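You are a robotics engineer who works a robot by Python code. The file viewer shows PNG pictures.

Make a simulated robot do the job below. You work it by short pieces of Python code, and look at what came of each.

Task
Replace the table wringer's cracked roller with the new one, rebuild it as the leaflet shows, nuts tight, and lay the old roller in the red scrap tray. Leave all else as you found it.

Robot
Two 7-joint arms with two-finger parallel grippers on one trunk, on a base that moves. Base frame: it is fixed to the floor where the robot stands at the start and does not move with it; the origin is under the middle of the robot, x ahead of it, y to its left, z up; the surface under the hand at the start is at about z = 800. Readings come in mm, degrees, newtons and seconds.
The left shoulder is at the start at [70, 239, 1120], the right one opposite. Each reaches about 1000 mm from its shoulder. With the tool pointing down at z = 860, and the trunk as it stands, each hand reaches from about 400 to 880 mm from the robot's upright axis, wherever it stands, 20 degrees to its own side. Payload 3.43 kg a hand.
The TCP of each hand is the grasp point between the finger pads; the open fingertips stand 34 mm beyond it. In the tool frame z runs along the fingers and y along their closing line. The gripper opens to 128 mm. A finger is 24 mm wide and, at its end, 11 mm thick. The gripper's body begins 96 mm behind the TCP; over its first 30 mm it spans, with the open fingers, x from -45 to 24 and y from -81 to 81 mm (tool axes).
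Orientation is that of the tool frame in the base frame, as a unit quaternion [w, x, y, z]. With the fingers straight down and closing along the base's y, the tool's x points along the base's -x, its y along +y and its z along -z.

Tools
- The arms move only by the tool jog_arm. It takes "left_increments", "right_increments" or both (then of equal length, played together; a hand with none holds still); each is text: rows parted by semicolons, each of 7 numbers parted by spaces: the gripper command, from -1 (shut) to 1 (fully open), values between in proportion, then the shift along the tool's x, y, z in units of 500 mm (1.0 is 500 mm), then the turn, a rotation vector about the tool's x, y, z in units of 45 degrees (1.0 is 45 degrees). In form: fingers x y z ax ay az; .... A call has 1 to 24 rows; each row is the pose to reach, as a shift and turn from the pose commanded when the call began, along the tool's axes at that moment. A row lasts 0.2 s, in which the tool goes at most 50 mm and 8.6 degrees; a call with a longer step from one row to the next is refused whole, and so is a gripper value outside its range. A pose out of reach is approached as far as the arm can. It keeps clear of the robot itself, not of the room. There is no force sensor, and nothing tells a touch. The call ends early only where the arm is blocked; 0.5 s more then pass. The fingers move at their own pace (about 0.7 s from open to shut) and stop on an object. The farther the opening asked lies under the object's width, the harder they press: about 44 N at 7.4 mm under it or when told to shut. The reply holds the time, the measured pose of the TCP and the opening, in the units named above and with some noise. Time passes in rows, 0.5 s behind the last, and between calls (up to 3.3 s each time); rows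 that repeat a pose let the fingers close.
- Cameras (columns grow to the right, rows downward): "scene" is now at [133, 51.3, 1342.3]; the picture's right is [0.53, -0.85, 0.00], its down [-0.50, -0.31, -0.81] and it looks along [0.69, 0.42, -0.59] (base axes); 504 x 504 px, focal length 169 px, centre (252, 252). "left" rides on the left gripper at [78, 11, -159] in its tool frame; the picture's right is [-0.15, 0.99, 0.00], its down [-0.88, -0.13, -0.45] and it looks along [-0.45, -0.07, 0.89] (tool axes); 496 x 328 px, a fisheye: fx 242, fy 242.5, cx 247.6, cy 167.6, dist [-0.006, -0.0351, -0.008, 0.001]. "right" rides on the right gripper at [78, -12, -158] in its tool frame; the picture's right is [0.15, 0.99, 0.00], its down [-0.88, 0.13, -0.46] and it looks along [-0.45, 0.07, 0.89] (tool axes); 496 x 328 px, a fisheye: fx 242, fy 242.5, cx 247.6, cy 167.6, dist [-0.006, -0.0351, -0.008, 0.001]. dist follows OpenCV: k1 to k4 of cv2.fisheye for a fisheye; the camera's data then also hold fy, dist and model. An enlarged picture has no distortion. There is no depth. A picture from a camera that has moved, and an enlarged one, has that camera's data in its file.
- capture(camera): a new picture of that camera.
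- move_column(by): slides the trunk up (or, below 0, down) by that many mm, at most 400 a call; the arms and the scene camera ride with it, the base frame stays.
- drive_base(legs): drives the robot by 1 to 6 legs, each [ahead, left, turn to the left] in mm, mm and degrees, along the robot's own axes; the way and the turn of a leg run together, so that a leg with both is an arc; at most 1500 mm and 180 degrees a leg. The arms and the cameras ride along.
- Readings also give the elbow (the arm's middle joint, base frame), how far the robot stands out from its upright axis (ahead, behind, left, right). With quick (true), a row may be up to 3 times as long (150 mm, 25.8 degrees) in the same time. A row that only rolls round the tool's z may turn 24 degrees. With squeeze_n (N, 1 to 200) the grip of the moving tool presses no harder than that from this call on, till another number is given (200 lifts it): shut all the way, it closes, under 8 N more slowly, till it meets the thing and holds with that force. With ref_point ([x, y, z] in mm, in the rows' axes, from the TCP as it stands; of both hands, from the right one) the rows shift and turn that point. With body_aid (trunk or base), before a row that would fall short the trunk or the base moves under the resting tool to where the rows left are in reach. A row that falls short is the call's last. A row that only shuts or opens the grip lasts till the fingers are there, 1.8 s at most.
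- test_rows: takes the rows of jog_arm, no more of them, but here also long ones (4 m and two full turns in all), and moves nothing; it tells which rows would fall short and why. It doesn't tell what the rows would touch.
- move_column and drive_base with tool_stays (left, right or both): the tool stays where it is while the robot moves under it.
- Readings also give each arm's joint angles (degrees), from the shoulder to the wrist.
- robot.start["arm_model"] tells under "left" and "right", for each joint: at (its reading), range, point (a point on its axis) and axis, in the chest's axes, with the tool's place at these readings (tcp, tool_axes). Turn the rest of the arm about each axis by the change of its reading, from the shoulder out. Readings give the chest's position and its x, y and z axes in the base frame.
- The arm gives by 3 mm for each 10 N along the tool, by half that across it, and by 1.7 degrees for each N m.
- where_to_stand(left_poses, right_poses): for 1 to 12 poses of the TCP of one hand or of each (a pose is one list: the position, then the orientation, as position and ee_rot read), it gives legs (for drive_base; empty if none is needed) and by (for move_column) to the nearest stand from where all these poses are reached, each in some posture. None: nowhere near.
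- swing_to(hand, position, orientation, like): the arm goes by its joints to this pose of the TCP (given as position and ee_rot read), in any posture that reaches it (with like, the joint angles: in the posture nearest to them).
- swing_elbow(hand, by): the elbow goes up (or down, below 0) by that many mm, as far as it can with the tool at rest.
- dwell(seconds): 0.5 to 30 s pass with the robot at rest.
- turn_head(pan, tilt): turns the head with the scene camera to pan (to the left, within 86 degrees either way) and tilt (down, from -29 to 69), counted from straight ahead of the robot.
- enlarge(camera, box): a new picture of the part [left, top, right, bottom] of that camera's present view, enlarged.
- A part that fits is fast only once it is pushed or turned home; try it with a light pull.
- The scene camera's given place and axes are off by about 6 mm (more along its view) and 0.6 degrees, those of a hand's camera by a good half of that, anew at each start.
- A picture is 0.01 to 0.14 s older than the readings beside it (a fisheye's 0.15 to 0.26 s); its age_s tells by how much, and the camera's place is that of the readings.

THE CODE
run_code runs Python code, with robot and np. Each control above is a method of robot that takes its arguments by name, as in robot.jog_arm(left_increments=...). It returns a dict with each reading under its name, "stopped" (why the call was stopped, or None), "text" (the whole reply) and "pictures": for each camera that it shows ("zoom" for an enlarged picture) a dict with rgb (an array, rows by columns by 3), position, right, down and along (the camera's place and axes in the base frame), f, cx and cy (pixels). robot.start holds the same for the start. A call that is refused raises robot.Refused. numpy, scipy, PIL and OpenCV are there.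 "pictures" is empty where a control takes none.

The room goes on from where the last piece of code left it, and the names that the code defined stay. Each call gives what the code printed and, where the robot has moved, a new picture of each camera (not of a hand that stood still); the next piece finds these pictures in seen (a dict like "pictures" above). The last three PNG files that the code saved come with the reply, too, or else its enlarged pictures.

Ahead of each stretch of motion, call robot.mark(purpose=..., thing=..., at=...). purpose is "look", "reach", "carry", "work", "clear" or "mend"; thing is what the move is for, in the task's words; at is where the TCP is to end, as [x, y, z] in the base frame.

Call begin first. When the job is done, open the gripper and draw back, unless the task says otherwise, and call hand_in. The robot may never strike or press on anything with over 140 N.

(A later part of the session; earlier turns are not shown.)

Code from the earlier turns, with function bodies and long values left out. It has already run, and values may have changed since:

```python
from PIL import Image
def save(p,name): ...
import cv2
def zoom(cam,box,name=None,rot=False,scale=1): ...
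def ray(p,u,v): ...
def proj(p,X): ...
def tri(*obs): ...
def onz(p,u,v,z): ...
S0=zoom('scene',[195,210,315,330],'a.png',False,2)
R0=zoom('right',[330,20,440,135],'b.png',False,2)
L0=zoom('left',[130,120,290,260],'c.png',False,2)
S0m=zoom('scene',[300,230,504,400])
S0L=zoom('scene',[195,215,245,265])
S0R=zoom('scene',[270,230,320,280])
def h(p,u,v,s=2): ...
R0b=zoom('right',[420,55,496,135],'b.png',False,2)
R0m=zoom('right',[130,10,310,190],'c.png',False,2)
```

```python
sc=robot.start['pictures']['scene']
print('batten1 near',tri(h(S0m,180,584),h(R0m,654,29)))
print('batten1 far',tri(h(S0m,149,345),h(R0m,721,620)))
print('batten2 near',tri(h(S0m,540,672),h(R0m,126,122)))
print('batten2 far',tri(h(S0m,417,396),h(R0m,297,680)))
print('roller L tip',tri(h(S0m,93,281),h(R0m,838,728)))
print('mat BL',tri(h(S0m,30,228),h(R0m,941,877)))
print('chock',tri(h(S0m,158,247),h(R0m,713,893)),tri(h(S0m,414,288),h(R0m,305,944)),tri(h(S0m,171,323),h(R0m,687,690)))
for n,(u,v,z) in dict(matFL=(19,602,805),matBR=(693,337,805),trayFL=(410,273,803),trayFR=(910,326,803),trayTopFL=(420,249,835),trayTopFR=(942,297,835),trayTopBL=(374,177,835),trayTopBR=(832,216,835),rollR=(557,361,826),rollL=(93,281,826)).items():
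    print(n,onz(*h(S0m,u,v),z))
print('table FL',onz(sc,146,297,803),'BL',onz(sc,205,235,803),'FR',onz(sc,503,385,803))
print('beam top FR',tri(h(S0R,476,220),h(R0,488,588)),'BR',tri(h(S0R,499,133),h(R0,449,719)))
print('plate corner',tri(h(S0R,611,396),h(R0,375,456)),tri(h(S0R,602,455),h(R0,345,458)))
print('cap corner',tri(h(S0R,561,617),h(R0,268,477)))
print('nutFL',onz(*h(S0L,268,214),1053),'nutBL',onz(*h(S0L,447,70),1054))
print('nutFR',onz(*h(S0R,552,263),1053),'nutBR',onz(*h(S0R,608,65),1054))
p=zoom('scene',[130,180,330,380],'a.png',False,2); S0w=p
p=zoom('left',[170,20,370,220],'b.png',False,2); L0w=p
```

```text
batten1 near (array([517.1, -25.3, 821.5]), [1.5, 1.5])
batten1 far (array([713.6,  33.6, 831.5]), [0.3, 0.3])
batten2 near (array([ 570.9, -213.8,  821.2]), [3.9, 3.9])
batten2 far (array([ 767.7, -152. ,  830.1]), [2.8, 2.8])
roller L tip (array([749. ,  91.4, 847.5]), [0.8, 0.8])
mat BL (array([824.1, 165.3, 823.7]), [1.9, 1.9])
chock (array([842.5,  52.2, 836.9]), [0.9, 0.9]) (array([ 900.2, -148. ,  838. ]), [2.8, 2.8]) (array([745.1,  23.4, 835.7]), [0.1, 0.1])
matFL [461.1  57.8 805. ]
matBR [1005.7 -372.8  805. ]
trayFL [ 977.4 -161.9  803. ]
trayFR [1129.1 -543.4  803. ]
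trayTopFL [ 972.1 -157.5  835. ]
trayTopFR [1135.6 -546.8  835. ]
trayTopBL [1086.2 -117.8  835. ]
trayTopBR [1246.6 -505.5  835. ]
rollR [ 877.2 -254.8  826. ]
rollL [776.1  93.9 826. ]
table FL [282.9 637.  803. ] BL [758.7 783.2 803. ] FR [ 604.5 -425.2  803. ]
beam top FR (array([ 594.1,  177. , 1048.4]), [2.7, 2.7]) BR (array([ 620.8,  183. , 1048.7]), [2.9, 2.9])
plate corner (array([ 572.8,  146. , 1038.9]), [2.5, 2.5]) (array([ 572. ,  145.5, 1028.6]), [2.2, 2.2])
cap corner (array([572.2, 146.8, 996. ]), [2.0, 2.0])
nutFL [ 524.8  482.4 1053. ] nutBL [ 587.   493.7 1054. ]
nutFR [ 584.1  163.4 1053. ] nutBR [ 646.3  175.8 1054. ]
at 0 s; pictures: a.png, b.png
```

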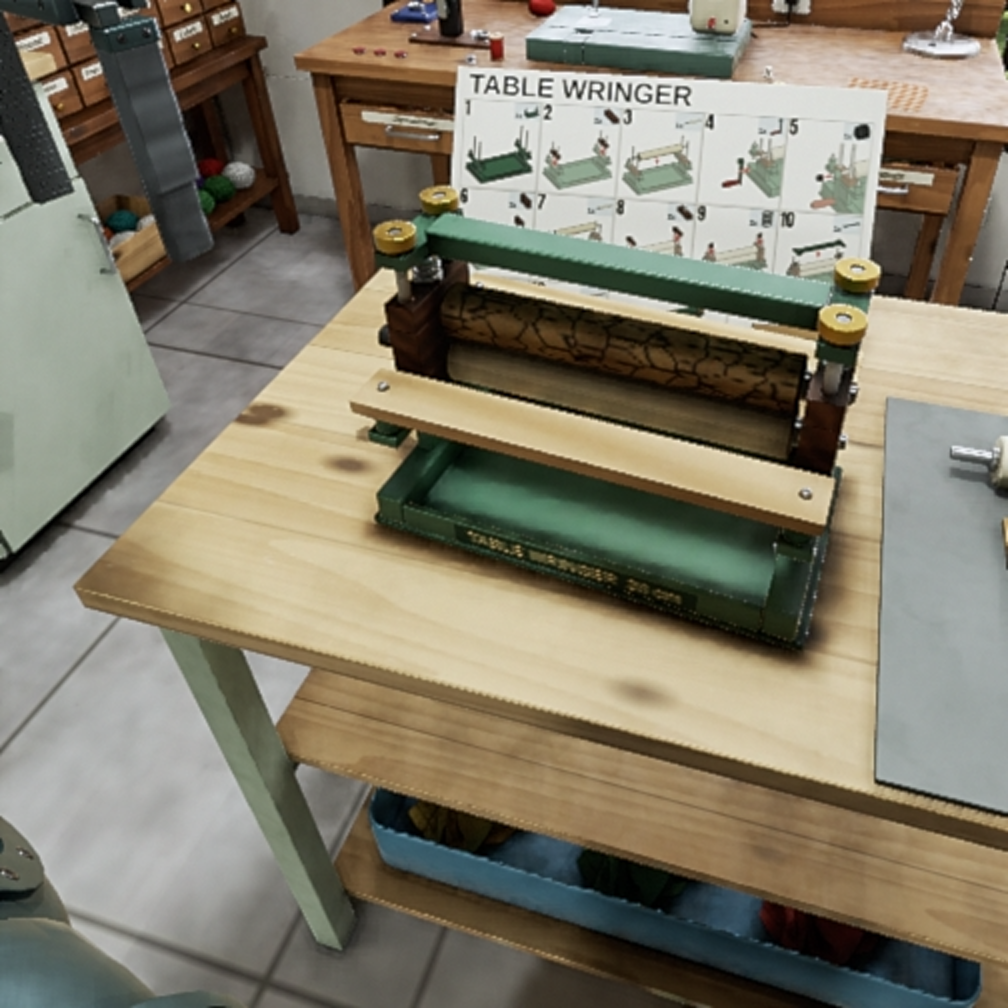

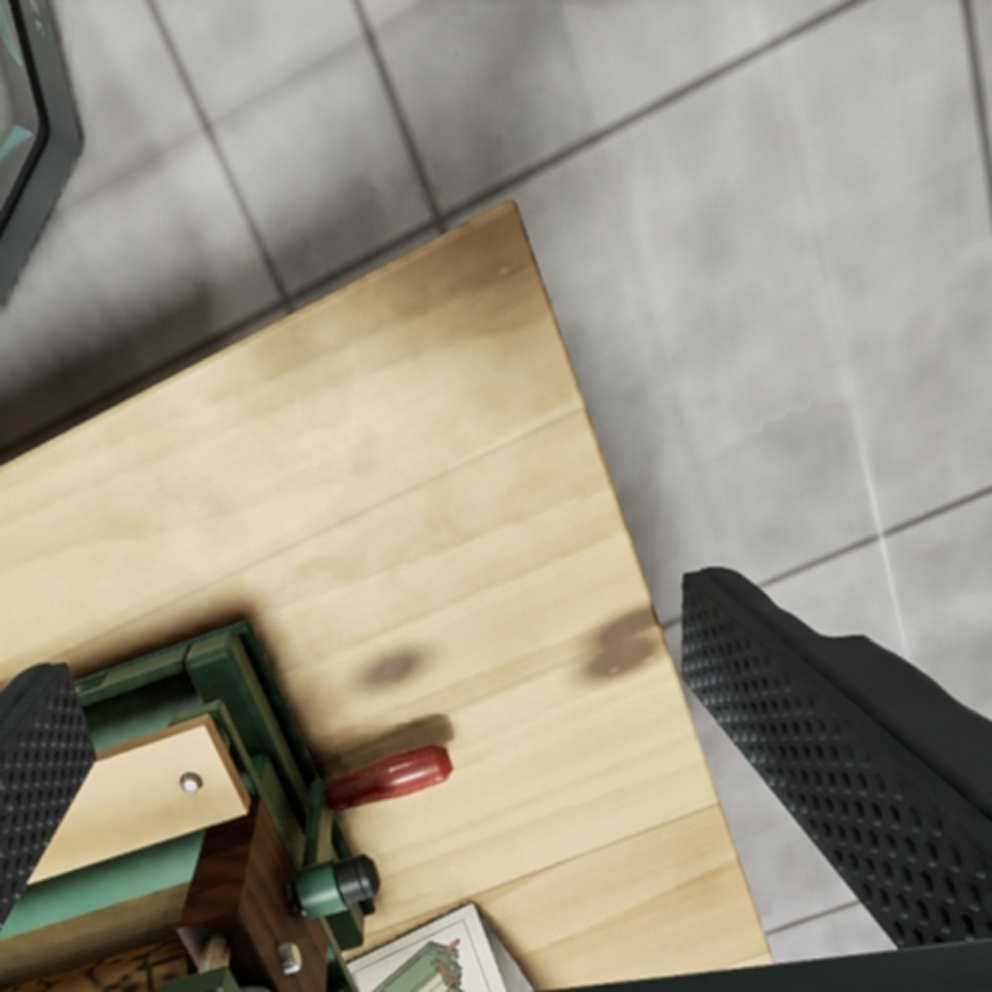

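```python
from scipy.spatial.transform import Rotation as Rot
def q2R(q): return Rot.from_quat([q[1],q[2],q[3],q[0]]).as_matrix()
def R2q(R):
    q=Rot.from_matrix(R).as_quat(); return [float(q[3]),float(q[0]),float(q[1]),float(q[2])]
st=robot.start
def draw(p,pts,name,s=2,col=(255,0,0)):
    im=cv2.resize(np.ascontiguousarray(p['rgb']),None,fx=s,fy=s,interpolation=cv2.INTER_CUBIC)
    for X in pts:
        u,v=proj(p,X); cv2.drawMarker(im,(int(round((u+.5)*s-.5)),int(round((v+.5)*s-.5))),col,cv2.MARKER_CROSS,12,1)
    Image.fromarray(im).save(name); return im
def tips(hand,rd):
    P=np.array(rd[hand+'_position']);R=q2R(rd[hand+'_ee_rot']);w=rd[hand+'_grip_width']/2
    return [P+R@np.array([x,y*w,z]) for x in(-12,12) for y in(-1,1) for z in (34,0)]
RF1=zoom('right',[145,110,205,170]); RF2=zoom('right',[295,125,355,185])
a=draw(RF1,tips('right',st),'a.png');b=draw(RF2,tips('right',st),'b.png')
SF=zoom('scene',[325,160,425,260]); draw(SF,tips('right',st),'c.png')
print(robot.enlarge(camera='right',box=[145,110,205,170]).keys())
```

```text
dict_keys(['stopped', 'text', '7.20 times; it has an f, cx and cy of its own', 'pictures'])
at 0 s; pictures: a.png, b.png, c.png
```

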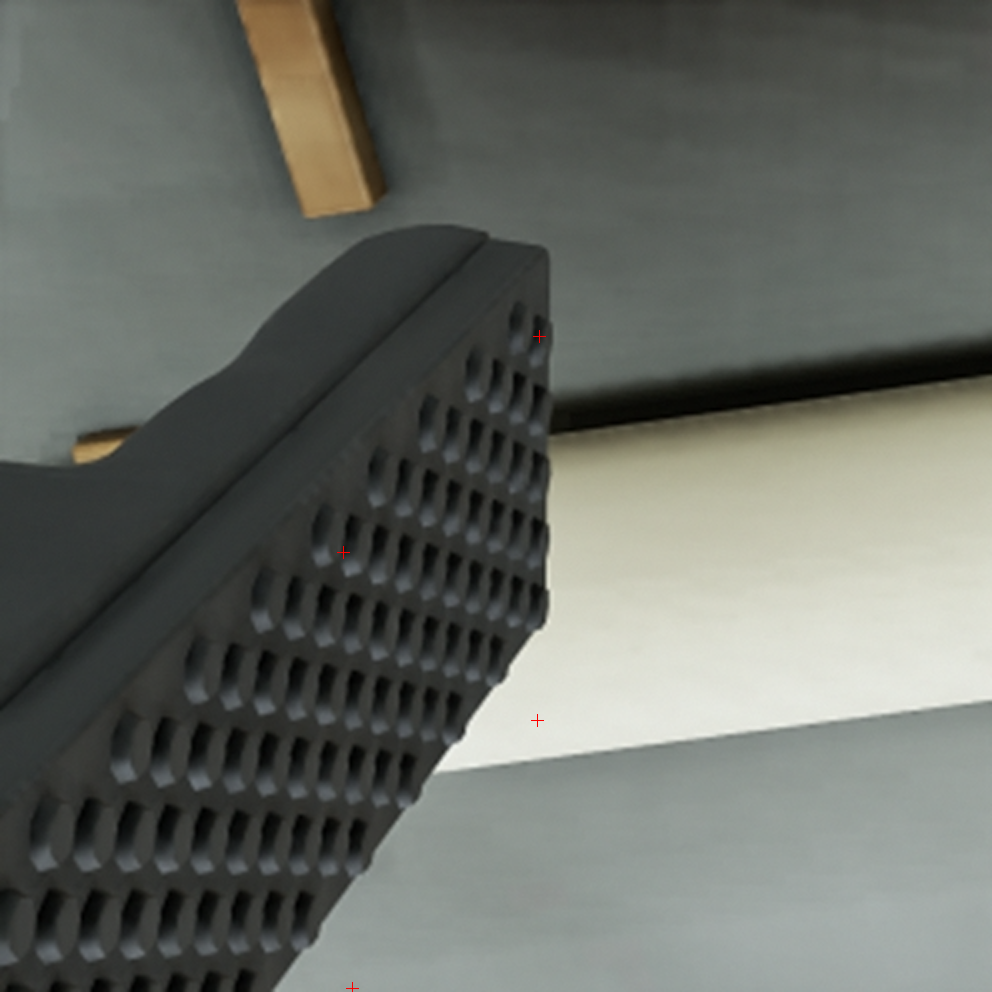

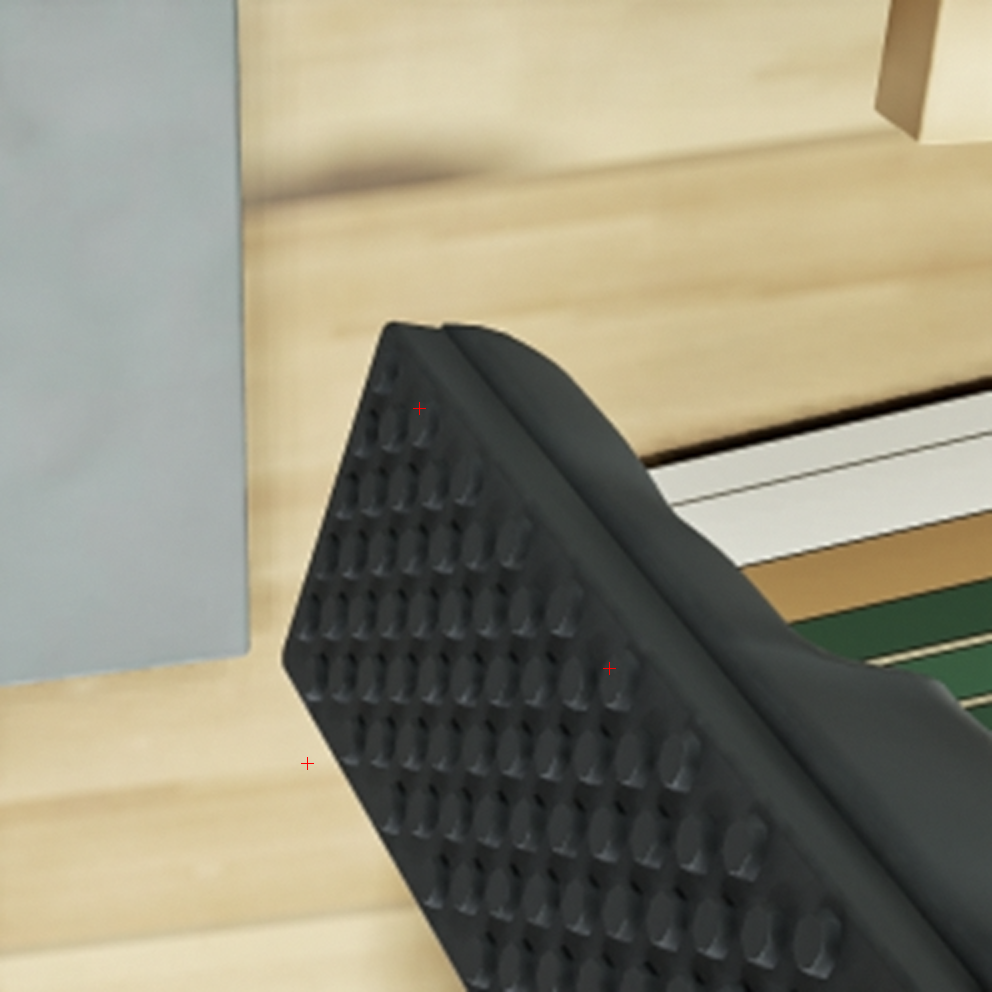

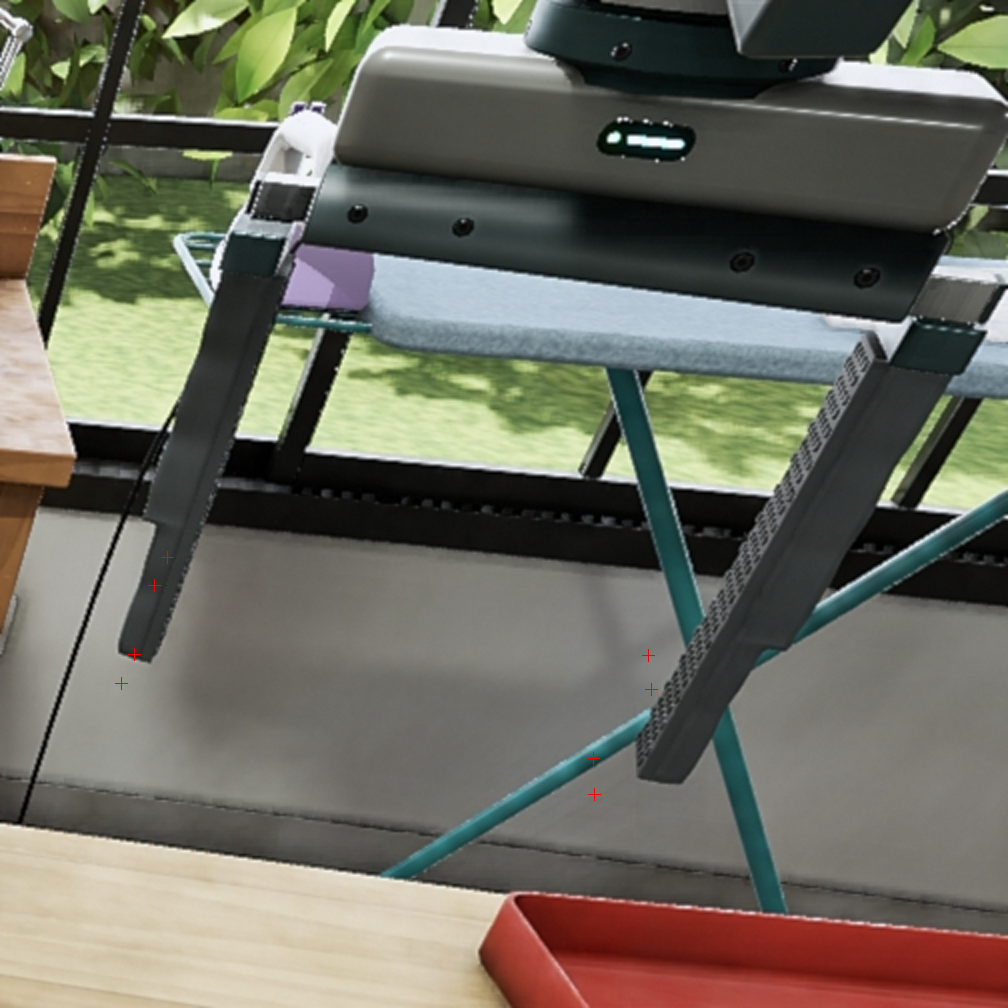

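```python
LF1=zoom('left',[140,135,200,195]); LF2=zoom('left',[305,110,365,170])
a=draw(LF1,tips('left',st),'a.png');b=draw(LF2,tips('left',st),'b.png')
SF2=zoom('scene',[110,165,190,245]); draw(SF2,tips('left',st),'c.png');
```

```text
at 0 s; pictures: a.png, b.png, c.png
```

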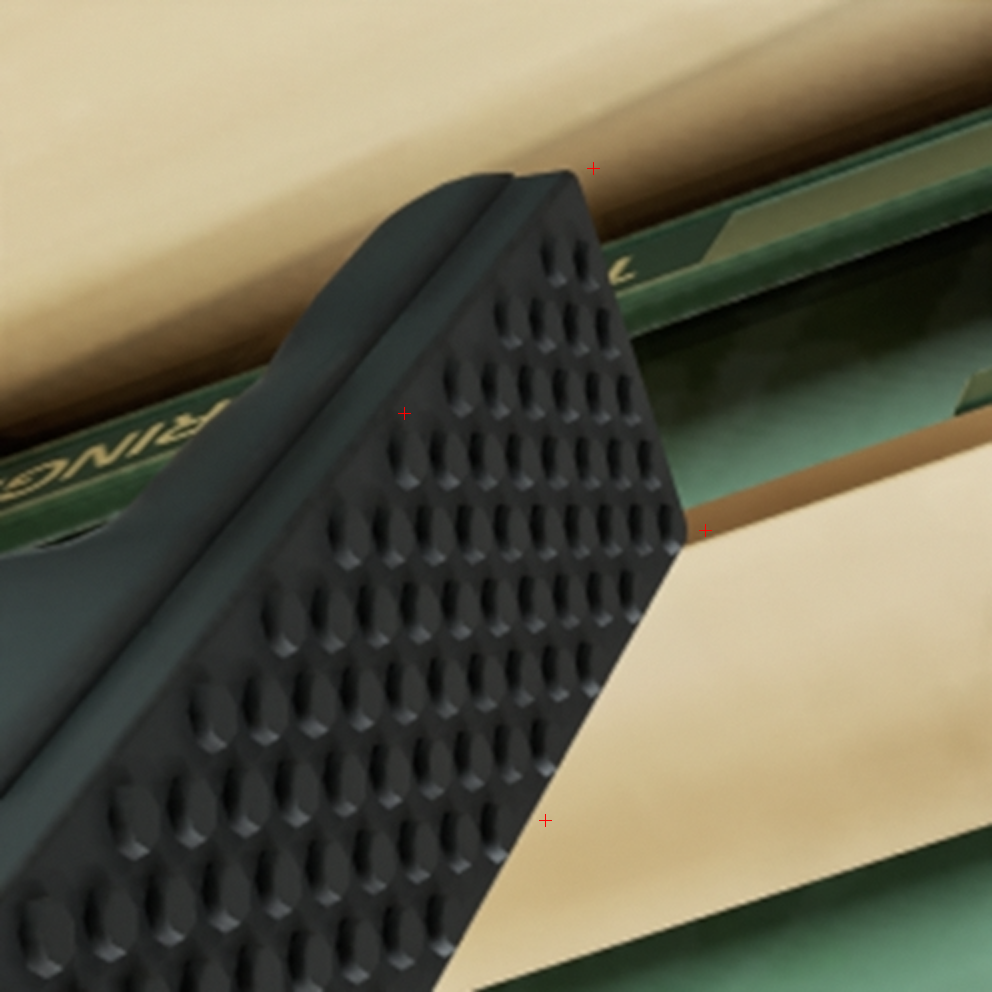

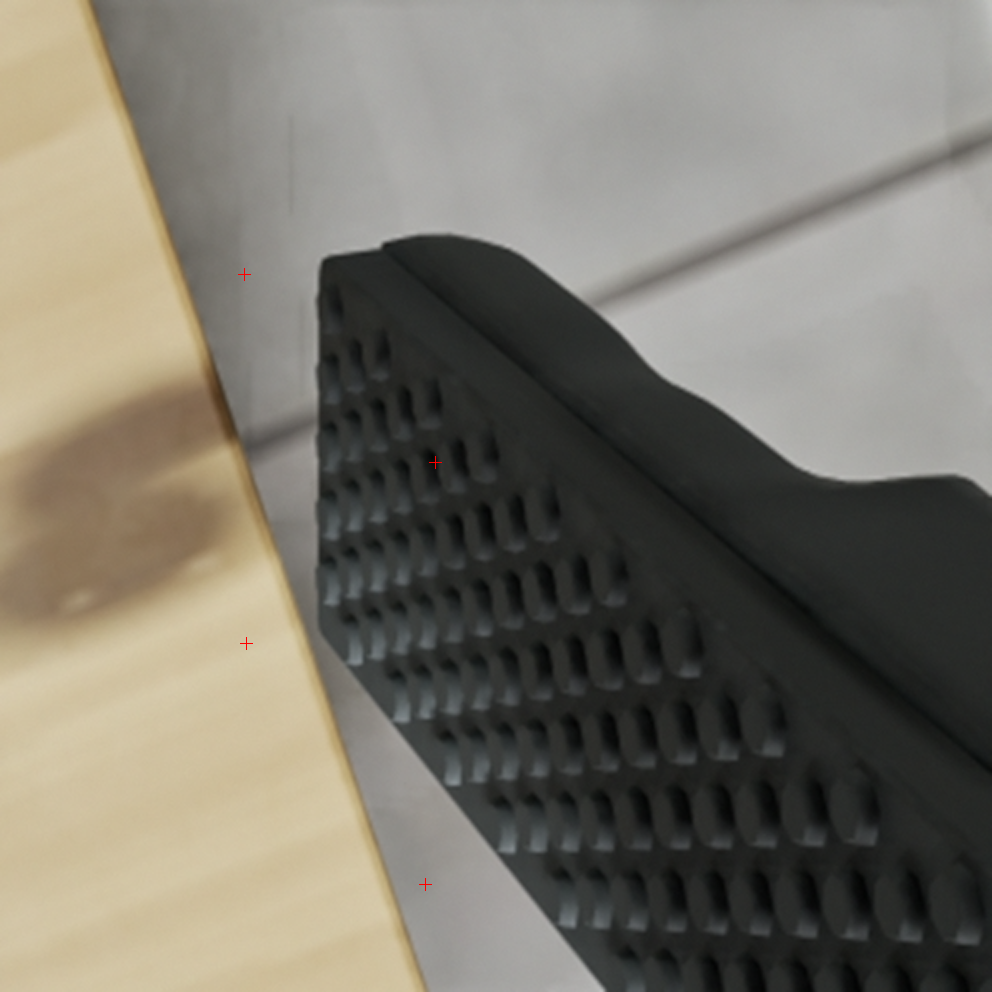

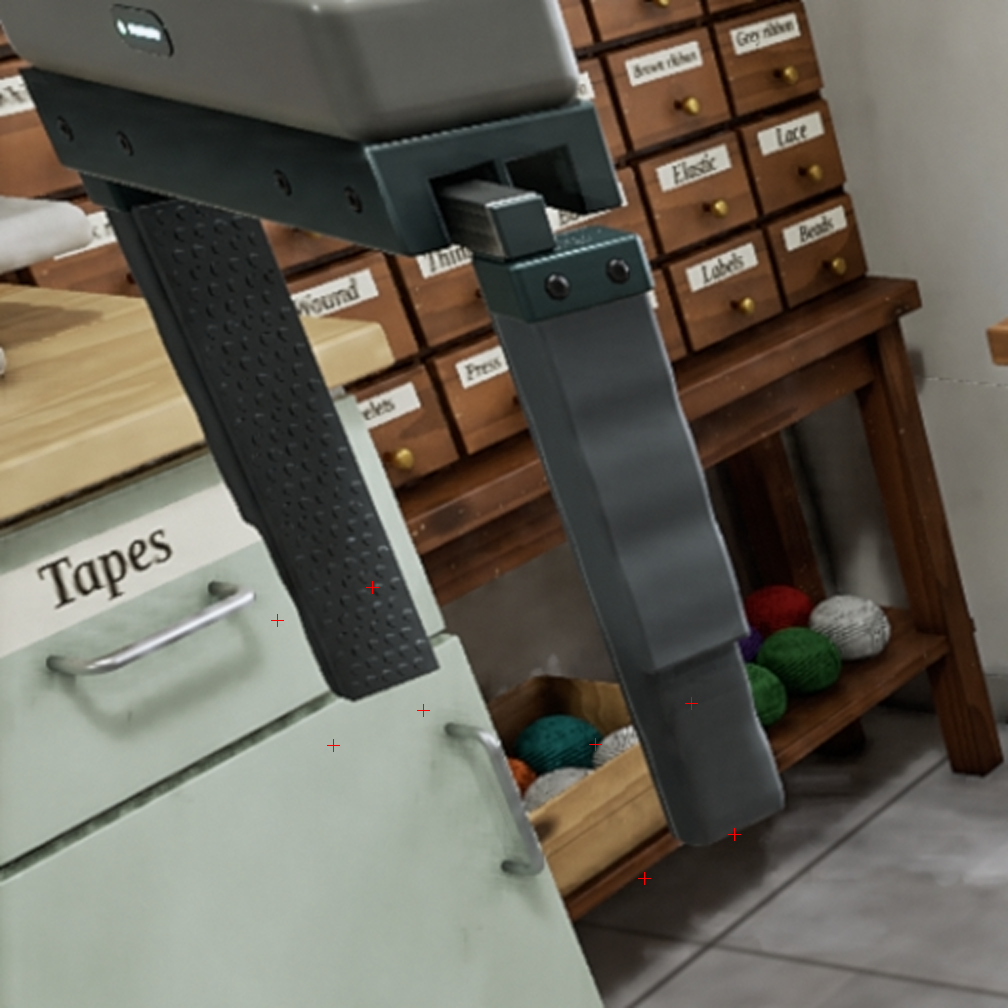

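```python
from scipy.optimize import least_squares
CAL={c:np.zeros(7) for c in('scene','left','right')}
def corr(p,cam,c=None):
    c=CAL[cam] if c is None else c
    M=np.c_[p['right'],p['down'],p['along']]
    U,_,Vt=np.linalg.svd(M);M=U@Vt
    M2=M@Rot.from_rotvec(np.radians(c[3:6])).as_matrix()
    q=dict(p);q['position']=p['position']+M@c[:3];q['right'],q['down'],q['along']=M2.T
    q['f']=p['f']*(1+c[6]/100)
    if 'fy' in p:q['fy']=p['fy']*(1+c[6]/100)
    return q
OBS=[] # cam,pic,u,v,name or known point,sigma(px of the picture)
def lite(p): return {k:v for k,v in p.items() if k!='rgb'}
def ob(cam,p,u,v,name,sig=2,s=2): OBS.append((cam,lite(p),(u+.5)/s-.5,(v+.5)/s-.5,name,sig/s))
def tp(hand,x,y,z,rd=st): return np.array(rd[hand+'_position'])+q2R(rd[hand+'_ee_rot'])@np.array([x,y,z])
ob('right',RF1,550,246,tp('right',12,-64,34),12);ob('right',RF1,548,624,tp('right',-12,-64,34),12)
ob('right',RF2,387,322,tp('right',12,64,34),12);ob('right',RF2,281,662,tp('right',-12,64,34),12)
ob('left',LF1,575,170,tp('left',12,-64,34),12);ob('left',LF1,690,540,tp('left',-12,-64,34),12)
ob('left',LF2,319,259,tp('left',12,64,34),12);ob('left',LF2,319,635,tp('left',-12,64,34),12)
ob('scene',SF2,352,701,tp('left',12,64,34),6);ob('scene',SF2,440,668,tp('left',-12,64,34),6)
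ob('scene',SF,150,662,tp('right',12,64,34),4);ob('scene',SF,637,778,tp('right',12,-64,34),4);ob('scene',SF,637,742,tp('right',-12,-64,34),4)
def pair(n,a,b,sig=3):
    for o in(a,b): ob(*o,n,sig)
pair('nutFR',('scene',S0R,552,263),('right',R0,467,500))
pair('nutBR',('scene',S0R,608,65),('right',R0,382,795))
ob('scene',S0L,268,214,'nutFL',3);ob('scene',S0L,447,70,'nutBL',3)
pair('pinFR',('scene',S0R,402,957),('right',R0,243,359))
pair('pinFL',('scene',S0L,221,833),('left',L0,501,385)); ob('right',R0b,828,650,'pinFL',3)
pair('T_knotR',('scene',S0,520,900),('right',R0,300,146),8)
pair('T_knotL',('scene',S0,40,522),('left',L0,780,220),8)
pair('T_FL',('scene',S0w,76,588),('left',L0w,514,202),3)
pair('axUR',('scene',S0R,603,573),('right',R0,180,649),6)
pair('axLR',('scene',S0R,561,762),('right',R0,119,642),6)
pair('bFL1',('scene',S0L,87,898),('left',L0,520,301));pair('bFL2',('scene',S0L,215,768),('left',L0,580,422)); ob('right',R0b,903,596,'bFL1',5)
pair('bFR1',('scene',S0,826,622),('right',R0,200,277));pair('bFR2',('scene',S0R,517,908),('right',R0,172,449))
pair('C_b1n',('scene',S0m,180,584),('right',R0m,654,29));pair('C_b1f',('scene',S0m,149,345),('right',R0m,721,620))
pair('C_b2n',('scene',S0m,540,672),('right',R0m,126,122));pair('C_b2f',('scene',S0m,417,396),('right',R0m,297,680))
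pair('rollLtip',('scene',S0m,93,281),('right',R0m,838,728));pair('M_BL',('scene',S0m,30,228),('right',R0m,941,877))
pair('M_FL',('scene',S0m,19,602),('right',R0b,41,567))
pair('ch1',('scene',S0m,158,247),('right',R0m,713,893));pair('ch2',('scene',S0m,414,288),('right',R0m,305,944))
pair('beamFR',('scene',S0R,476,220),('right',R0,488,588),5);pair('beamBR',('scene',S0R,499,133),('right',R0,449,719),5)
pair('plT',('scene',S0R,611,396),('right',R0,375,456));pair('plB',('scene',S0R,602,455),('right',R0,345,458))
pair('capFR',('scene',S0R,561,617),('right',R0,268,477))
PTS={}
def extra(P):
    r=[]
    def same(ns,s):
        z=[P[n][2] for n in ns if n in P]; r.extend([(a-np.mean(z))/s for a in z])
    same([n for n in P if n.startswith('T_')],.5);same([n for n in P if n.startswith('C_')],.5);same([n for n in P if n.startswith('M_')],.5)
    same(['nutFR','nutBR','nutFL','nutBL'],.5);same(['pinFR','pinFL'],.3);same(['bFL1','bFL2','bFR1','bFR2'],.3);same(['beamFR','beamBR'],.5)
    r.append((P['M_FL'][2]-P['T_FL'][2]-3)/1.5)
    r.extend((P['axUR']-P['axLR'])[:2]/.7)
    r.extend((P['nutFL']-P['nutFR']-P['pinFL']+P['pinFR'])[:2]/.5)
    return r
def BA(extra=extra,show=True):
    names=sorted({o[4] for o in OBS if isinstance(o[4],str)})
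    for n in names:
        if n not in PTS:
            oo=[(corr(o[1],o[0]),o[2],o[3]) for o in OBS if isinstance(o[4],str) and o[4]==n]
            PTS[n]=tri(*oo)[0] if len(oo)>1 else onz(*oo[0],1050)
    cams=['scene','left','right']
    pri={'scene':[5,5,9,.5,.5,.5,.3],'left':[3,3,6,.3,.3,.3,.3],'right':[3,3,6,.3,.3,.3,.3]}
    def f(x):
        C={c:x[7*i:7*i+7] for i,c in enumerate(cams)};P={n:x[21+3*i:24+3*i] for i,n in enumerate(names)}
        r=[];cache={}
        for cam,p,u,v,n,s in OBS:
            k=(cam,tuple(p['position']),p['f'],p['cx'])
            if k not in cache: cache[k]=corr(p,cam,C[cam])
            r.extend((proj(cache[k],P[n] if isinstance(n,str) else n)-[u,v])/s)
        for c in cams:r.extend(C[c]/pri[c])
        r.extend(extra(P));return np.array(r)
    x0=np.r_[np.concatenate([CAL[c] for c in cams]),np.concatenate([PTS[n] for n in names])]
    s=least_squares(f,x0,loss='soft_l1');x=s.x
    for i,c in enumerate(cams):CAL[c]=x[7*i:7*i+7]
    for i,n in enumerate(names):PTS[n]=x[21+3*i:24+3*i]
    sd=np.sqrt(np.diag(np.linalg.pinv(s.jac.T@s.jac)))
    if show:
        for i,c in enumerate(cams):print(c,np.round(CAL[c],2).tolist(),np.round(sd[7*i:7*i+7],2).tolist())
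        for i,n in enumerate(names):print(n,PTS[n],sd[21+3*i:24+3*i])
        print('cost',s.cost,[(o[0],o[4] if isinstance(o[4],str) else 'tip',np.round(s.fun[2*i:2*i+2],1).tolist()) for i,o in enumerate(OBS) if np.abs(s.fun[2*i:2*i+2]).max()>1.5])
BA()
```

```text
scene [-3.99, 3.34, 4.97, -0.46, -0.25, -0.41, -0.04] [2.66, 2.6, 1.81, 0.26, 0.2, 0.09, 0.29]
left [-1.45, -0.86, 8.35, -0.07, -0.03, -0.02, 0.02] [1.09, 0.93, 1.22, 0.23, 0.27, 0.22, 0.3]
right [-0.77, 5.92, -4.57, -0.01, 0.36, -0.08, -0.02] [0.84, 1.0, 1.22, 0.25, 0.17, 0.13, 0.29]
C_b1f [722.   38.2 812. ] [2.  1.4 2.4]
C_b1n [516.6 -23.1 812. ] [1.5 1.2 2.3]
C_b2f [ 779.2 -154.   812. ] [2.4 1.8 2.4]
C_b2n [ 573.5 -214.9  812. ] [1.7 1.8 2.3]
M_BL [839.  177.1 801.2] [2.8 2.  2.7]
M_FL [454.7  61.6 801.2] [1.8 1.7 2.6]
T_FL [274.3 641.1 797.9] [1.7 2.  2.7]
T_knotL [485.4 557.8 797.9] [3.2 3.1 2.7]
T_knotR [431.2 219.8 797.9] [2.3 2.8 2.7]
axLR [614.8 158.8 920.4] [1.4 1.  2. ]
axUR [614.9 158.8 964.5] [1.4 1.  1.7]
bFL1 [445.  484.3 934.4] [1. 1. 1.]
bFL2 [487.1 493.1 934.3] [1.1 1.  1. ]
bFR1 [517.5 140.3 934.3] [1. 1. 1.]
bFR2 [559.5 148.8 934.4] [1.  0.8 1. ]
beamBR [ 622.   192.7 1039.7] [1.3 1.1 1.1]
beamFR [ 593.9  186.1 1039.8] [1.1 1.1 1.1]
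capFR [571.4 154.4 986.7] [0.9 0.8 1. ]
ch1 [861.3  58.6 811.7] [4.6 1.8 6.6]
ch2 [ 921.6 -150.8  815.3] [6.  3.  6.9]
nutBL [ 577.6  495.7 1045.7] [1.9 1.9 1. ]
nutBR [ 642.   181.8 1045.7] [0.9 0.8 0.9]
nutFL [ 514.8  482.6 1045.8] [1.1 1.2 0.9]
nutFR [ 579.6  168.8 1045.5] [0.8 0.9 0.8]
pinFL [470.2 473.7 937.3] [1.  1.  1.1]
pinFR [535.1 159.9 937.5] [1.  0.8 1.1]
plB [ 571.1  153.4 1020. ] [0.8 0.8 0.9]
plT [ 571.9  154.  1030.4] [0.8 0.9 0.9]
rollLtip [759.4  99.  827.6] [2.7 1.7 5. ]
cost 12.879251641221611 [('right', 'bFL1', [-3.4, -0.4])]
at 0 s; pictures: none, as the robot has not moved
```

```python
def C(cam,p): return corr(p,cam)
def hz(cam,p,u,v,z,s=2): return onz(*h(C(cam,p),u,v,s),z)
print('cabinet',hz('scene',sc,163,263,0,1),hz('scene',sc,88,325,0,1))
for uv in[(687,690),(703,819),(713,893),(305,944),(227,749)]:print('chock',hz('right',R0m,*uv,810))
print('roller tips',hz('right',R0m,838,728,823),hz('scene',S0m,93,281,823),hz('scene',S0m,557,361,823))
for n,(u,v,z) in dict(trayFL=(410,273,800),trayFR=(910,326,800),trayTopFL=(420,249,830),trayTopFR=(942,297,830),trayTopBL=(374,177,830),trayTopBR=(832,216,830)).items():print(n,hz('scene',S0m,u,v,z))
pl=zoom('right',[400,180,490,270],'a.png',False,2)
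AM=robot.start['arm_model']
def FK(hand,q):
    m=AM[hand];R=np.eye(3);t=np.zeros(3);pts=[]
    for i in range(7):
        a=np.array(m['axis'][i]);a/=np.linalg.norm(a);p=np.array(m['point'][i])
        pts.append(R@p+t)
        Ri=Rot.from_rotvec(a*np.radians(q[i]-m['at'][i])).as_matrix()
        t=R@(p-Ri@p)+t;R=R@Ri
    return R@np.array(m['tcp'])+t,R@np.array(m['tool_axes']).T,pts
def Rdown(yaw):
    return Rot.from_euler('z',yaw,degrees=True).as_matrix()@np.diag([-1.,1,-1])
def IK(hand,P,R,q0,stand,w=.02):
    x,y,hd,z=stand;Rb=Rot.from_euler('z',hd,degrees=True).as_matrix()
    Pc=Rb.T@(np.array(P)-[x,y,z]);Rc=Rb.T@R;rg=np.array(AM[hand]['range'])
    def f(q):
        p,r,_=FK(hand,q);return np.r_[p-Pc,300*Rot.from_matrix(r@Rc.T).as_rotvec(),w*(q-q0)]
    s=least_squares(f,np.clip(q0,rg[:,0]+1,rg[:,1]-1),bounds=(rg[:,0],rg[:,1]))
    return s.x,np.linalg.norm(s.fun[:6]),Rb@FK(hand,s.x)[2][3]+[x,y,z]
for stand in[(15,130,15,1120),(15,130,15,1240)]:
  print(stand)
  for hand,T in[('right',[(580,169,1075),(642,182,1075),(578,332,1110),(578,332,985),(810,-75,840),(880,-50,840),(650,-90,850),(520,40,840)]),('left',[(515,483,1075),(578,496,1075),(400,600,840)])]:
    q0=np.array(st[hand+'_joint angles'])
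    for P in T: print(hand,P,*IK(hand,P,Rdown(12),q0,stand))
```

```text
cabinet [ 887.4 1801.     0. ] [  57.5 1621.     0. ]
chock [757.   27.8 810. ]
chock [821.4  46.3 810. ]
chock [862.1  58.4 810. ]
chock [ 925.  -152.9  810. ]
chock [ 819.5 -189.2  810. ]
roller tips [760.8 100.  823. ] [765.   99.2 823. ] [ 870.2 -245.8  823. ]
trayFL [ 967.2 -152.7  800. ]
trayFR [1123.7 -531.1  800. ]
trayTopFL [ 964.9 -148.8  830. ]
trayTopFR [1133.8 -536.3  830. ]
trayTopBL [1076.3 -108.2  830. ]
trayTopBR [1242.3 -493.4  830. ]
(15, 130, 15, 1120)
right (580, 169, 1075) [ 102.8   27.9  -78.2  100.9  -74.9  105.1 -100.8] 0.007826249570398847 [ 555.1 -154.3 1214.9]
right (642, 182, 1075) [ 101.7   24.7  -78.7   88.   -79.4  106.6 -111.1] 0.0064170347875126595 [ 559.6 -129.8 1209.3]
right (578, 332, 1110) [ 105.6    5.4  -78.1   76.   -77.5  106.5 -102.9] 0.00548943400952331 [ 541.2   11.9 1243.4]
right (578, 332, 985) [ 95.3   7.8 -82.2  84.6 -85.4  99.1 -99.5] 0.006942862101498748 [ 560.2   -1.1 1165.4]
right (810, -75, 840) [  84.5   43.9  -87.1   68.8  -93.4   87.9 -152.2] 0.005776926825881804 [ 531.  -265.5 1090.3]
right (880, -50, 840) [  85.5   30.   -87.3   40.7  -93.    87.5 -166.4] 0.007218256063334717 [ 562.8 -166.1 1092.1]
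right (650, -90, 850) [  84.7   60.8  -88.4  107.7  -93.3   88.1 -130.2] 0.00974841891224082 [ 462.6 -371.2 1099. ]
right (520, 40, 840) [ 81.2  48.7 -87.1 128.2 -96.7  90.8 -97.7] 0.011462807144825672 [ 512.7 -298.1 1074.9]
left (515, 483, 1075) [-44.5 147.   51.3 100.7 125.7 -75.9  47.1] 0.01880699562415965 [ 228.8  651.6 1374.3]
left (578, 496, 1075) [-60.  147.   70.3  86.9 115.1 -89.3  46.4] 0.05492881308161911 [ 283.4  661.8 1301. ]
left (400, 600, 840) [-46.9 138.7  16.5 120.2 104.1 -41.3  48.3] 0.013911397749272785 [ 197.6  709.5 1323.7]
(15, 130, 15, 1240)
right (580, 169, 1075) [ 92.2  29.8 -82.1 107.1 -85.3  98.2 -99.3] 0.008879071092530078 [ 563.5 -165.  1260.5]
right (642, 182, 1075) [  92.1   27.   -82.6   94.3  -87.3   98.4 -109.4] 0.007564468752941211 [ 566.9 -143.8 1260.1]
right (578, 332, 1110) [ 95.7   7.7 -82.1  84.4 -85.   99.3 -99.5] 0.006896721461678663 [ 559.8   -0.8 1288.6]
right (578, 332, 985) [ 85.4   8.5 -86.7  86.6 -94.5  92.5 -99.1] 0.007833127432713279 [ 562.4   -5.6 1209.1]
right (810, -75, 840) [  75.3   41.1  -89.4   62.9  -95.9   77.2 -154.6] 0.006024187209496866 [ 530.2 -248.1 1153.8]
right (880, -50, 840) [  77.2   25.   -90.9   29.8  -90.5   77.  -172. ] 0.7935363132443178 [ 559.7 -131.1 1151.8]
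right (650, -90, 850) [  75.    58.5  -93.6  103.2 -101.6   76.1 -130.7] 0.01059298396026001 [ 466. -360. 1173.]
right (520, 40, 840) [  69.4   47.4  -92.6  122.7 -111.3   83.  -100. ] 0.01265821733392356 [ 501.2 -293.5 1128.7]
left (515, 483, 1075) [-53.2 147.   46.7 106.9 116.1 -63.7  52.8] 0.016528874661760708 [ 262.8  662.3 1447.4]
left (578, 496, 1075) [-64.7 147.   60.4  93.1 111.2 -74.7  48.7] 0.0307893178305981 [ 297.   667.5 1388.2]
left (400, 600, 840) [-65.8 137.7  21.6 114.9  86.5 -36.4  60.1] 0.020660143842035964 [ 243.3  725.7 1348. ]
at 0 s; pictures: a.png
```

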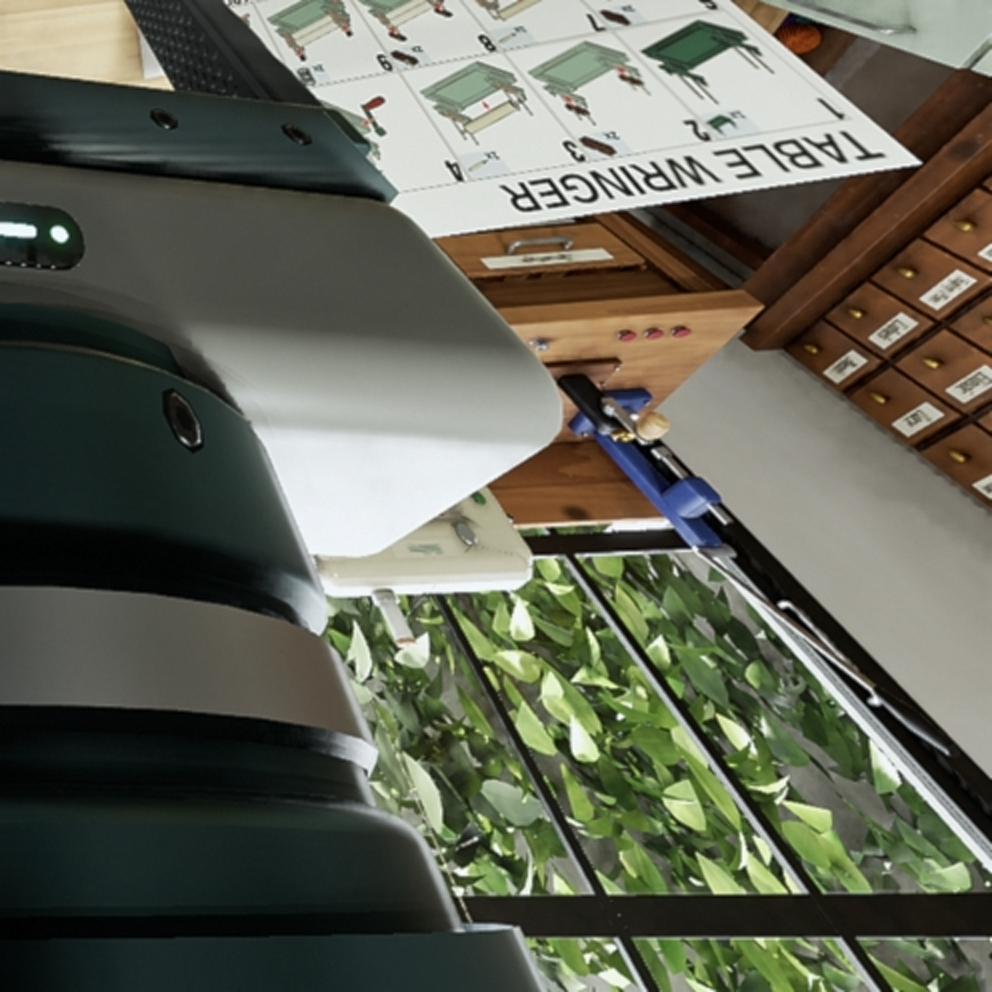

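```python
print('leaflet TL',tri(h(C('scene',S0w),458,68),h(C('right',pl),921,163)))
print('leaflet TR',hz('scene',S0w,887,92,1060))
for stand in[(15,130,15,1220)]:
  for hand,T in[('left',[(515,483,1075),(578,496,1075),(546,489,1000),(400,600,840)])]:
    for q0 in ([95,45,80,110,80,-100,100],[60,45,60,110,100,-100,100],[120,45,100,110,60,-90,100],[-20,130,30,110,120,-80,40]):
      for P in T: print(q0,P,*IK(hand,P,Rdown(12),np.array(q0),stand))
print(robot.where_to_stand(left_poses=[[515,483,1075]+R2q(Rdown(12)),[400,600,840]+R2q(Rdown(12))],right_poses=[[578,332,1110]+R2q(Rdown(-78)),[842,-47,840]+R2q(Rdown(-73)),[905,-45,840]+R2q(Rdown(-73))]))
```

```text
leaflet TL (array([ 781.9,  649.6, 1062.8]), [0.5, 0.5])
leaflet TR [ 952.6  264.3 1060. ]
[95, 45, 80, 110, 80, -100, 100] (515, 483, 1075) [  78.8   37.7  -59.5  106.2   87.9 -115.    62.7] 0.015247707207614357 [ 296.4  698.9 1169.8]
[95, 45, 80, 110, 80, -100, 100] (578, 496, 1075) [  79.9   32.5  -59.6   92.5   82.  -115.    52.9] 0.016630965993739682 [ 324.8  672.5 1172.8]
[95, 45, 80, 110, 80, -100, 100] (546, 489, 1000) [  67.9   34.   -54.3  101.2   75.3 -115.    55.2] 0.013141395833123164 [ 299.6  677.3 1101.2]
[95, 45, 80, 110, 80, -100, 100] (400, 600, 840) [  25.7   44.2  -23.2  116.2   55.8 -115.    35.3] 0.008399489905500771 [102.1 698.8 950.4]
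[60, 45, 60, 110, 100, -100, 100] (515, 483, 1075) [  78.8   37.7  -59.5  106.2   87.9 -115.    62.7] 0.015262533206089524 [ 296.4  698.9 1169.8]
[60, 45, 60, 110, 100, -100, 100] (578, 496, 1075) [  79.9   32.5  -59.6   92.5   82.  -115.    52.9] 0.016374930056989243 [ 324.8  672.5 1172.8]
[60, 45, 60, 110, 100, -100, 100] (546, 489, 1000) [  67.9   34.   -54.3  101.2   75.3 -115.    55.2] 0.013093848770726911 [ 299.6  677.3 1101.2]
[60, 45, 60, 110, 100, -100, 100] (400, 600, 840) [  26.7   45.8  -25.5  116.2   57.2 -113.2   36.6] 0.00883139486202459 [101.  706.8 959.8]
[120, 45, 100, 110, 60, -90, 100] (515, 483, 1075) [134.6 -23.  147.  101.4  51.1  60.9 132. ] 48.12237013710524 [ 350.4  308.6 1484.1]
[120, 45, 100, 110, 60, -90, 100] (578, 496, 1075) [129.7 -23.  147.   88.2  47.6  63.8 142.2] 27.592129526830032 [ 371.2  314.2 1456.9]
[120, 45, 100, 110, 60, -90, 100] (546, 489, 1000) [124.8 -23.  147.   96.1  55.9  56.5 132.3] 41.96772448837649 [ 389.5  319.2 1428.2]
[120, 45, 100, 110, 60, -90, 100] (400, 600, 840) [111.5 -12.8 147.  116.2  90.1  35.2  84.9] 0.014390961995554478 [ 426.   405.  1351.1]
[-20, 130, 30, 110, 120, -80, 40] (515, 483, 1075) [-51.4 147.   47.2 106.2 118.  -65.4  51.7] 0.005695408130100246 [ 256.4  660.4 1437.4]
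[-20, 130, 30, 110, 120, -80, 40] (578, 496, 1075) [-63.3 147.   61.2  92.5 112.4 -76.6  48.1] 0.0172061979728459 [ 293.4  666.4 1376.9]
[-20, 130, 30, 110, 120, -80, 40] (546, 489, 1000) [-63.5 147.   51.6 101.2 109.4 -64.5  53.2] 0.009109707818533134 [ 293.7  669.1 1371.1]
[-20, 130, 30, 110, 120, -80, 40] (400, 600, 840) [-66.  132.4  28.2 116.2  86.5 -44.3  58. ] 0.011216798115512053 [ 214.5  745.4 1318.5]
{'stopped': None, 'text': 'legs: [[150.0, 0.0, 0.0], [0.0, 0.0, 30.0]]\nby: 0.0', 'legs': [[150.0, 0.0, 0.0], [0.0, 0.0, 30.0]], 'by': 0.0, 'pictures': {}}
at 0 s; pictures: scene
```

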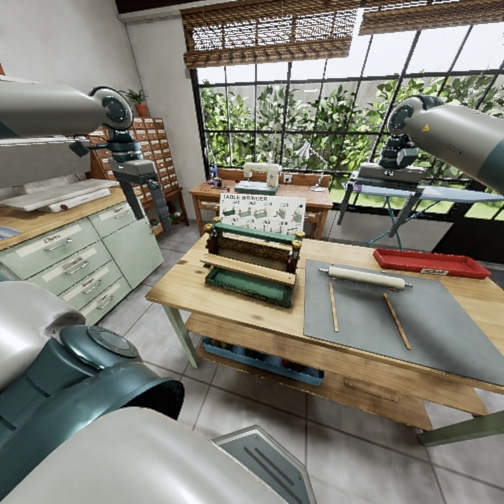

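```python
RD=st; CMD={}; GR={'left':128.,'right':128.}; LOG=[]
def yaw_of(R): return np.degrees(np.arctan2(-R[1,0],-R[0,0]))
def tilt_of(R): return np.degrees(Rot.from_matrix(R@Rdown(yaw_of(R)).T).as_rotvec())[:2]
def meas(hand,rd=None):
    rd=rd or RD;R=q2R(rd[hand+'_ee_rot']);return np.r_[rd[hand+'_position'],yaw_of(R),tilt_of(R)]
def poseR(c): return Rot.from_rotvec(np.radians([c[4],c[5],0])).as_matrix()@Rdown(c[3])
def show(rd=None,hands=('left','right')):
    rd=rd or RD
    print('t',rd['clock'],'stopped',rd['stopped'],'chest',rd['chest position'],'base',rd['robot x, y, heading'])
    for hd in hands:
        m=meas(hd,rd);e=m-CMD[hd] if hd in CMD else m*0;e[3]=(e[3]+180)%360-180
        print(' ',hd,np.round(m,1).tolist(),'err',np.round(e,2).tolist(),'w',rd[hd+'_grip_width'],'j',np.round(rd[hd+'_joint angles']).astype(int).tolist())
robot.mark(purpose='reach',thing='wringer nuts',at=[696,321,1217])
RD=robot.move_column(by=100);show()
RD=robot.drive_base(legs=[[35,126,15]]);show()
robot.mark(purpose='look',thing='wringer',at=RD['right_position'])
RD=robot.turn_head(pan=2,tilt=42);show();print(RD['text'])
```

```text
t 1.8 stopped None chest [4.3, 3.1, 1219.6] base [0.6, 0.5, 0.0]
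  left [370.1, 564.7, 1225.7, -0.0, -0.1, 0.1] err [0.0, 0.0, 0.0, 0.0, -0.0, 0.0] w 128.1 j [19, 120, -7, 110, 121, -93, 14]
  right [701.9, 8.8, 1216.5, -0.0, -0.1, 0.1] err [0.0, 0.0, 0.0, 0.0, -0.0, 0.0] w 127.8 j [106, 3, -80, 54, -83, 108, -127]
t 4.0 stopped None chest [21.1, 135.5, 1219.4] base [17.6, 131.2, 15.6]
  left [225.1, 773.9, 1226.5, 15.4, -0.0, 0.1] err [0.0, 0.0, 0.0, 0.0, -0.0, 0.0] w 128.1 j [19, 120, -7, 110, 121, -93, 14]
  right [691.2, 326.0, 1217.8, 15.3, -0.1, -0.0] err [0.0, 0.0, 0.0, 0.0, -0.0, -0.0] w 127.8 j [106, 3, -80, 54, -83, 108, -127]
t 5.4 stopped None chest [20.3, 136.0, 1219.3] base [17.6, 131.2, 15.6]
  left [223.6, 775.1, 1226.0, 15.4, -0.1, 0.1] err [0.0, 0.0, 0.0, 0.0, -0.0, 0.0] w 128.1 j [19, 120, -7, 110, 121, -93, 14]
  right [690.8, 328.3, 1217.5, 15.4, -0.1, -0.0] err [0.0, 0.0, 0.0, 0.0, -0.0, -0.0] w 127.8 j [106, 3, -80, 54, -83, 108, -127]
clock: 5.4
left_position: [223.6, 775.1, 1226.0]
left_ee_rot: [-0.001, -0.134, 0.991, -0.001]
left_grip_width: 128.1
left_joint angles: [18.8, 120.1, -6.8, 109.5, 121.4, -92.9, 13.5]
left_elbow: [-112.7, 731.0, 1429.2]
right_position: [690.8, 328.3, 1217.5]
right_ee_rot: [0.0, -0.134, 0.991, -0.001]
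right_grip_width: 127.8
right_joint angles: [106.2, 2.9, -79.6, 53.6, -83.2, 108.4, -126.7]
right_elbow: [541.9, 39.0, 1345.8]
trunk travel left (down, up): [-700.0, 240.0]
robot x, y, heading: [17.6, 131.2, 15.6]
stands out: [757.0, 299.0, 695.0, 307.0]
chest position: [20.3, 136.0, 1219.3]
chest axes: [[0.9642, 0.2652, -0.0034], [-0.2652, 0.9642, -0.0021], [0.0027, 0.0029, 1.0]]
head pan, tilt: [2.0, 42.0]
at 5 s; pictures: scene, right, left
```

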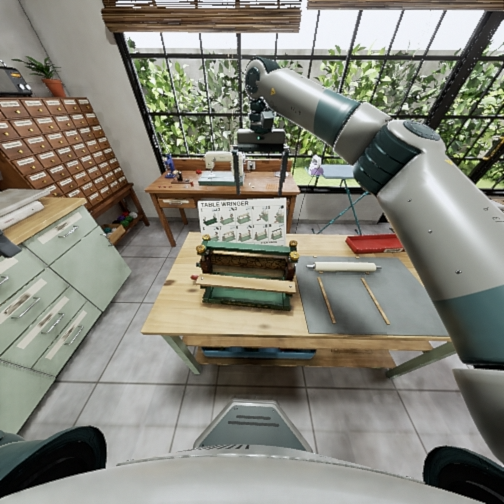

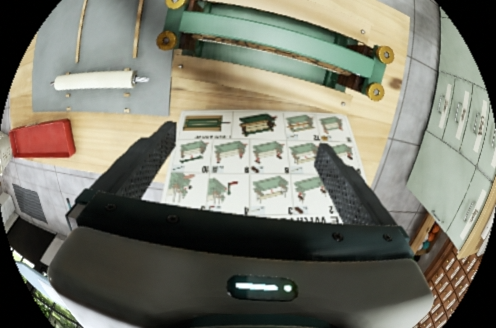

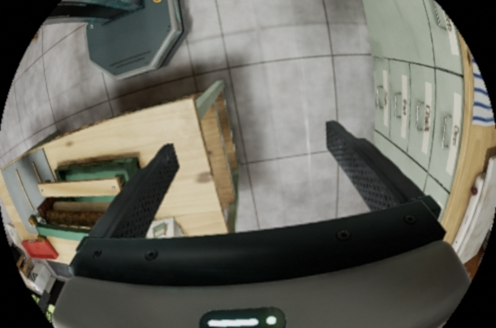

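```python
def zat(cam,X,half,name=None,s=2,marks=None,rot=False):
    full=robot.capture(camera=cam)['pictures'][cam]
    u,v=proj(corr(full,cam),X);H,W=full['rgb'].shape[:2]
    l=int(np.clip(u-half,0,W-2*half));t=int(np.clip(v-half,0,H-2*half))
    p=zoom(cam,[l,t,l+2*half,t+2*half],name,rot,s)
    if marks is not None and name: draw(corr(p,cam),marks,name,s)
    return p
zoom('right',[170,100,350,225],'a.png',True,2)
R1a=zoom('right',[145,0,225,80],'b.png',False,2)
R1b=zoom('right',[335,30,415,110],'c.png',False,2)
print(R1a['position'],R1b['position'],seen['right']['position'])
```

```text
[ 617.7  296.5 1376.7] [ 617.7  296.5 1376.7] [ 617.7  296.5 1376.7]
at 5 s; pictures: a.png, b.png, c.png
```

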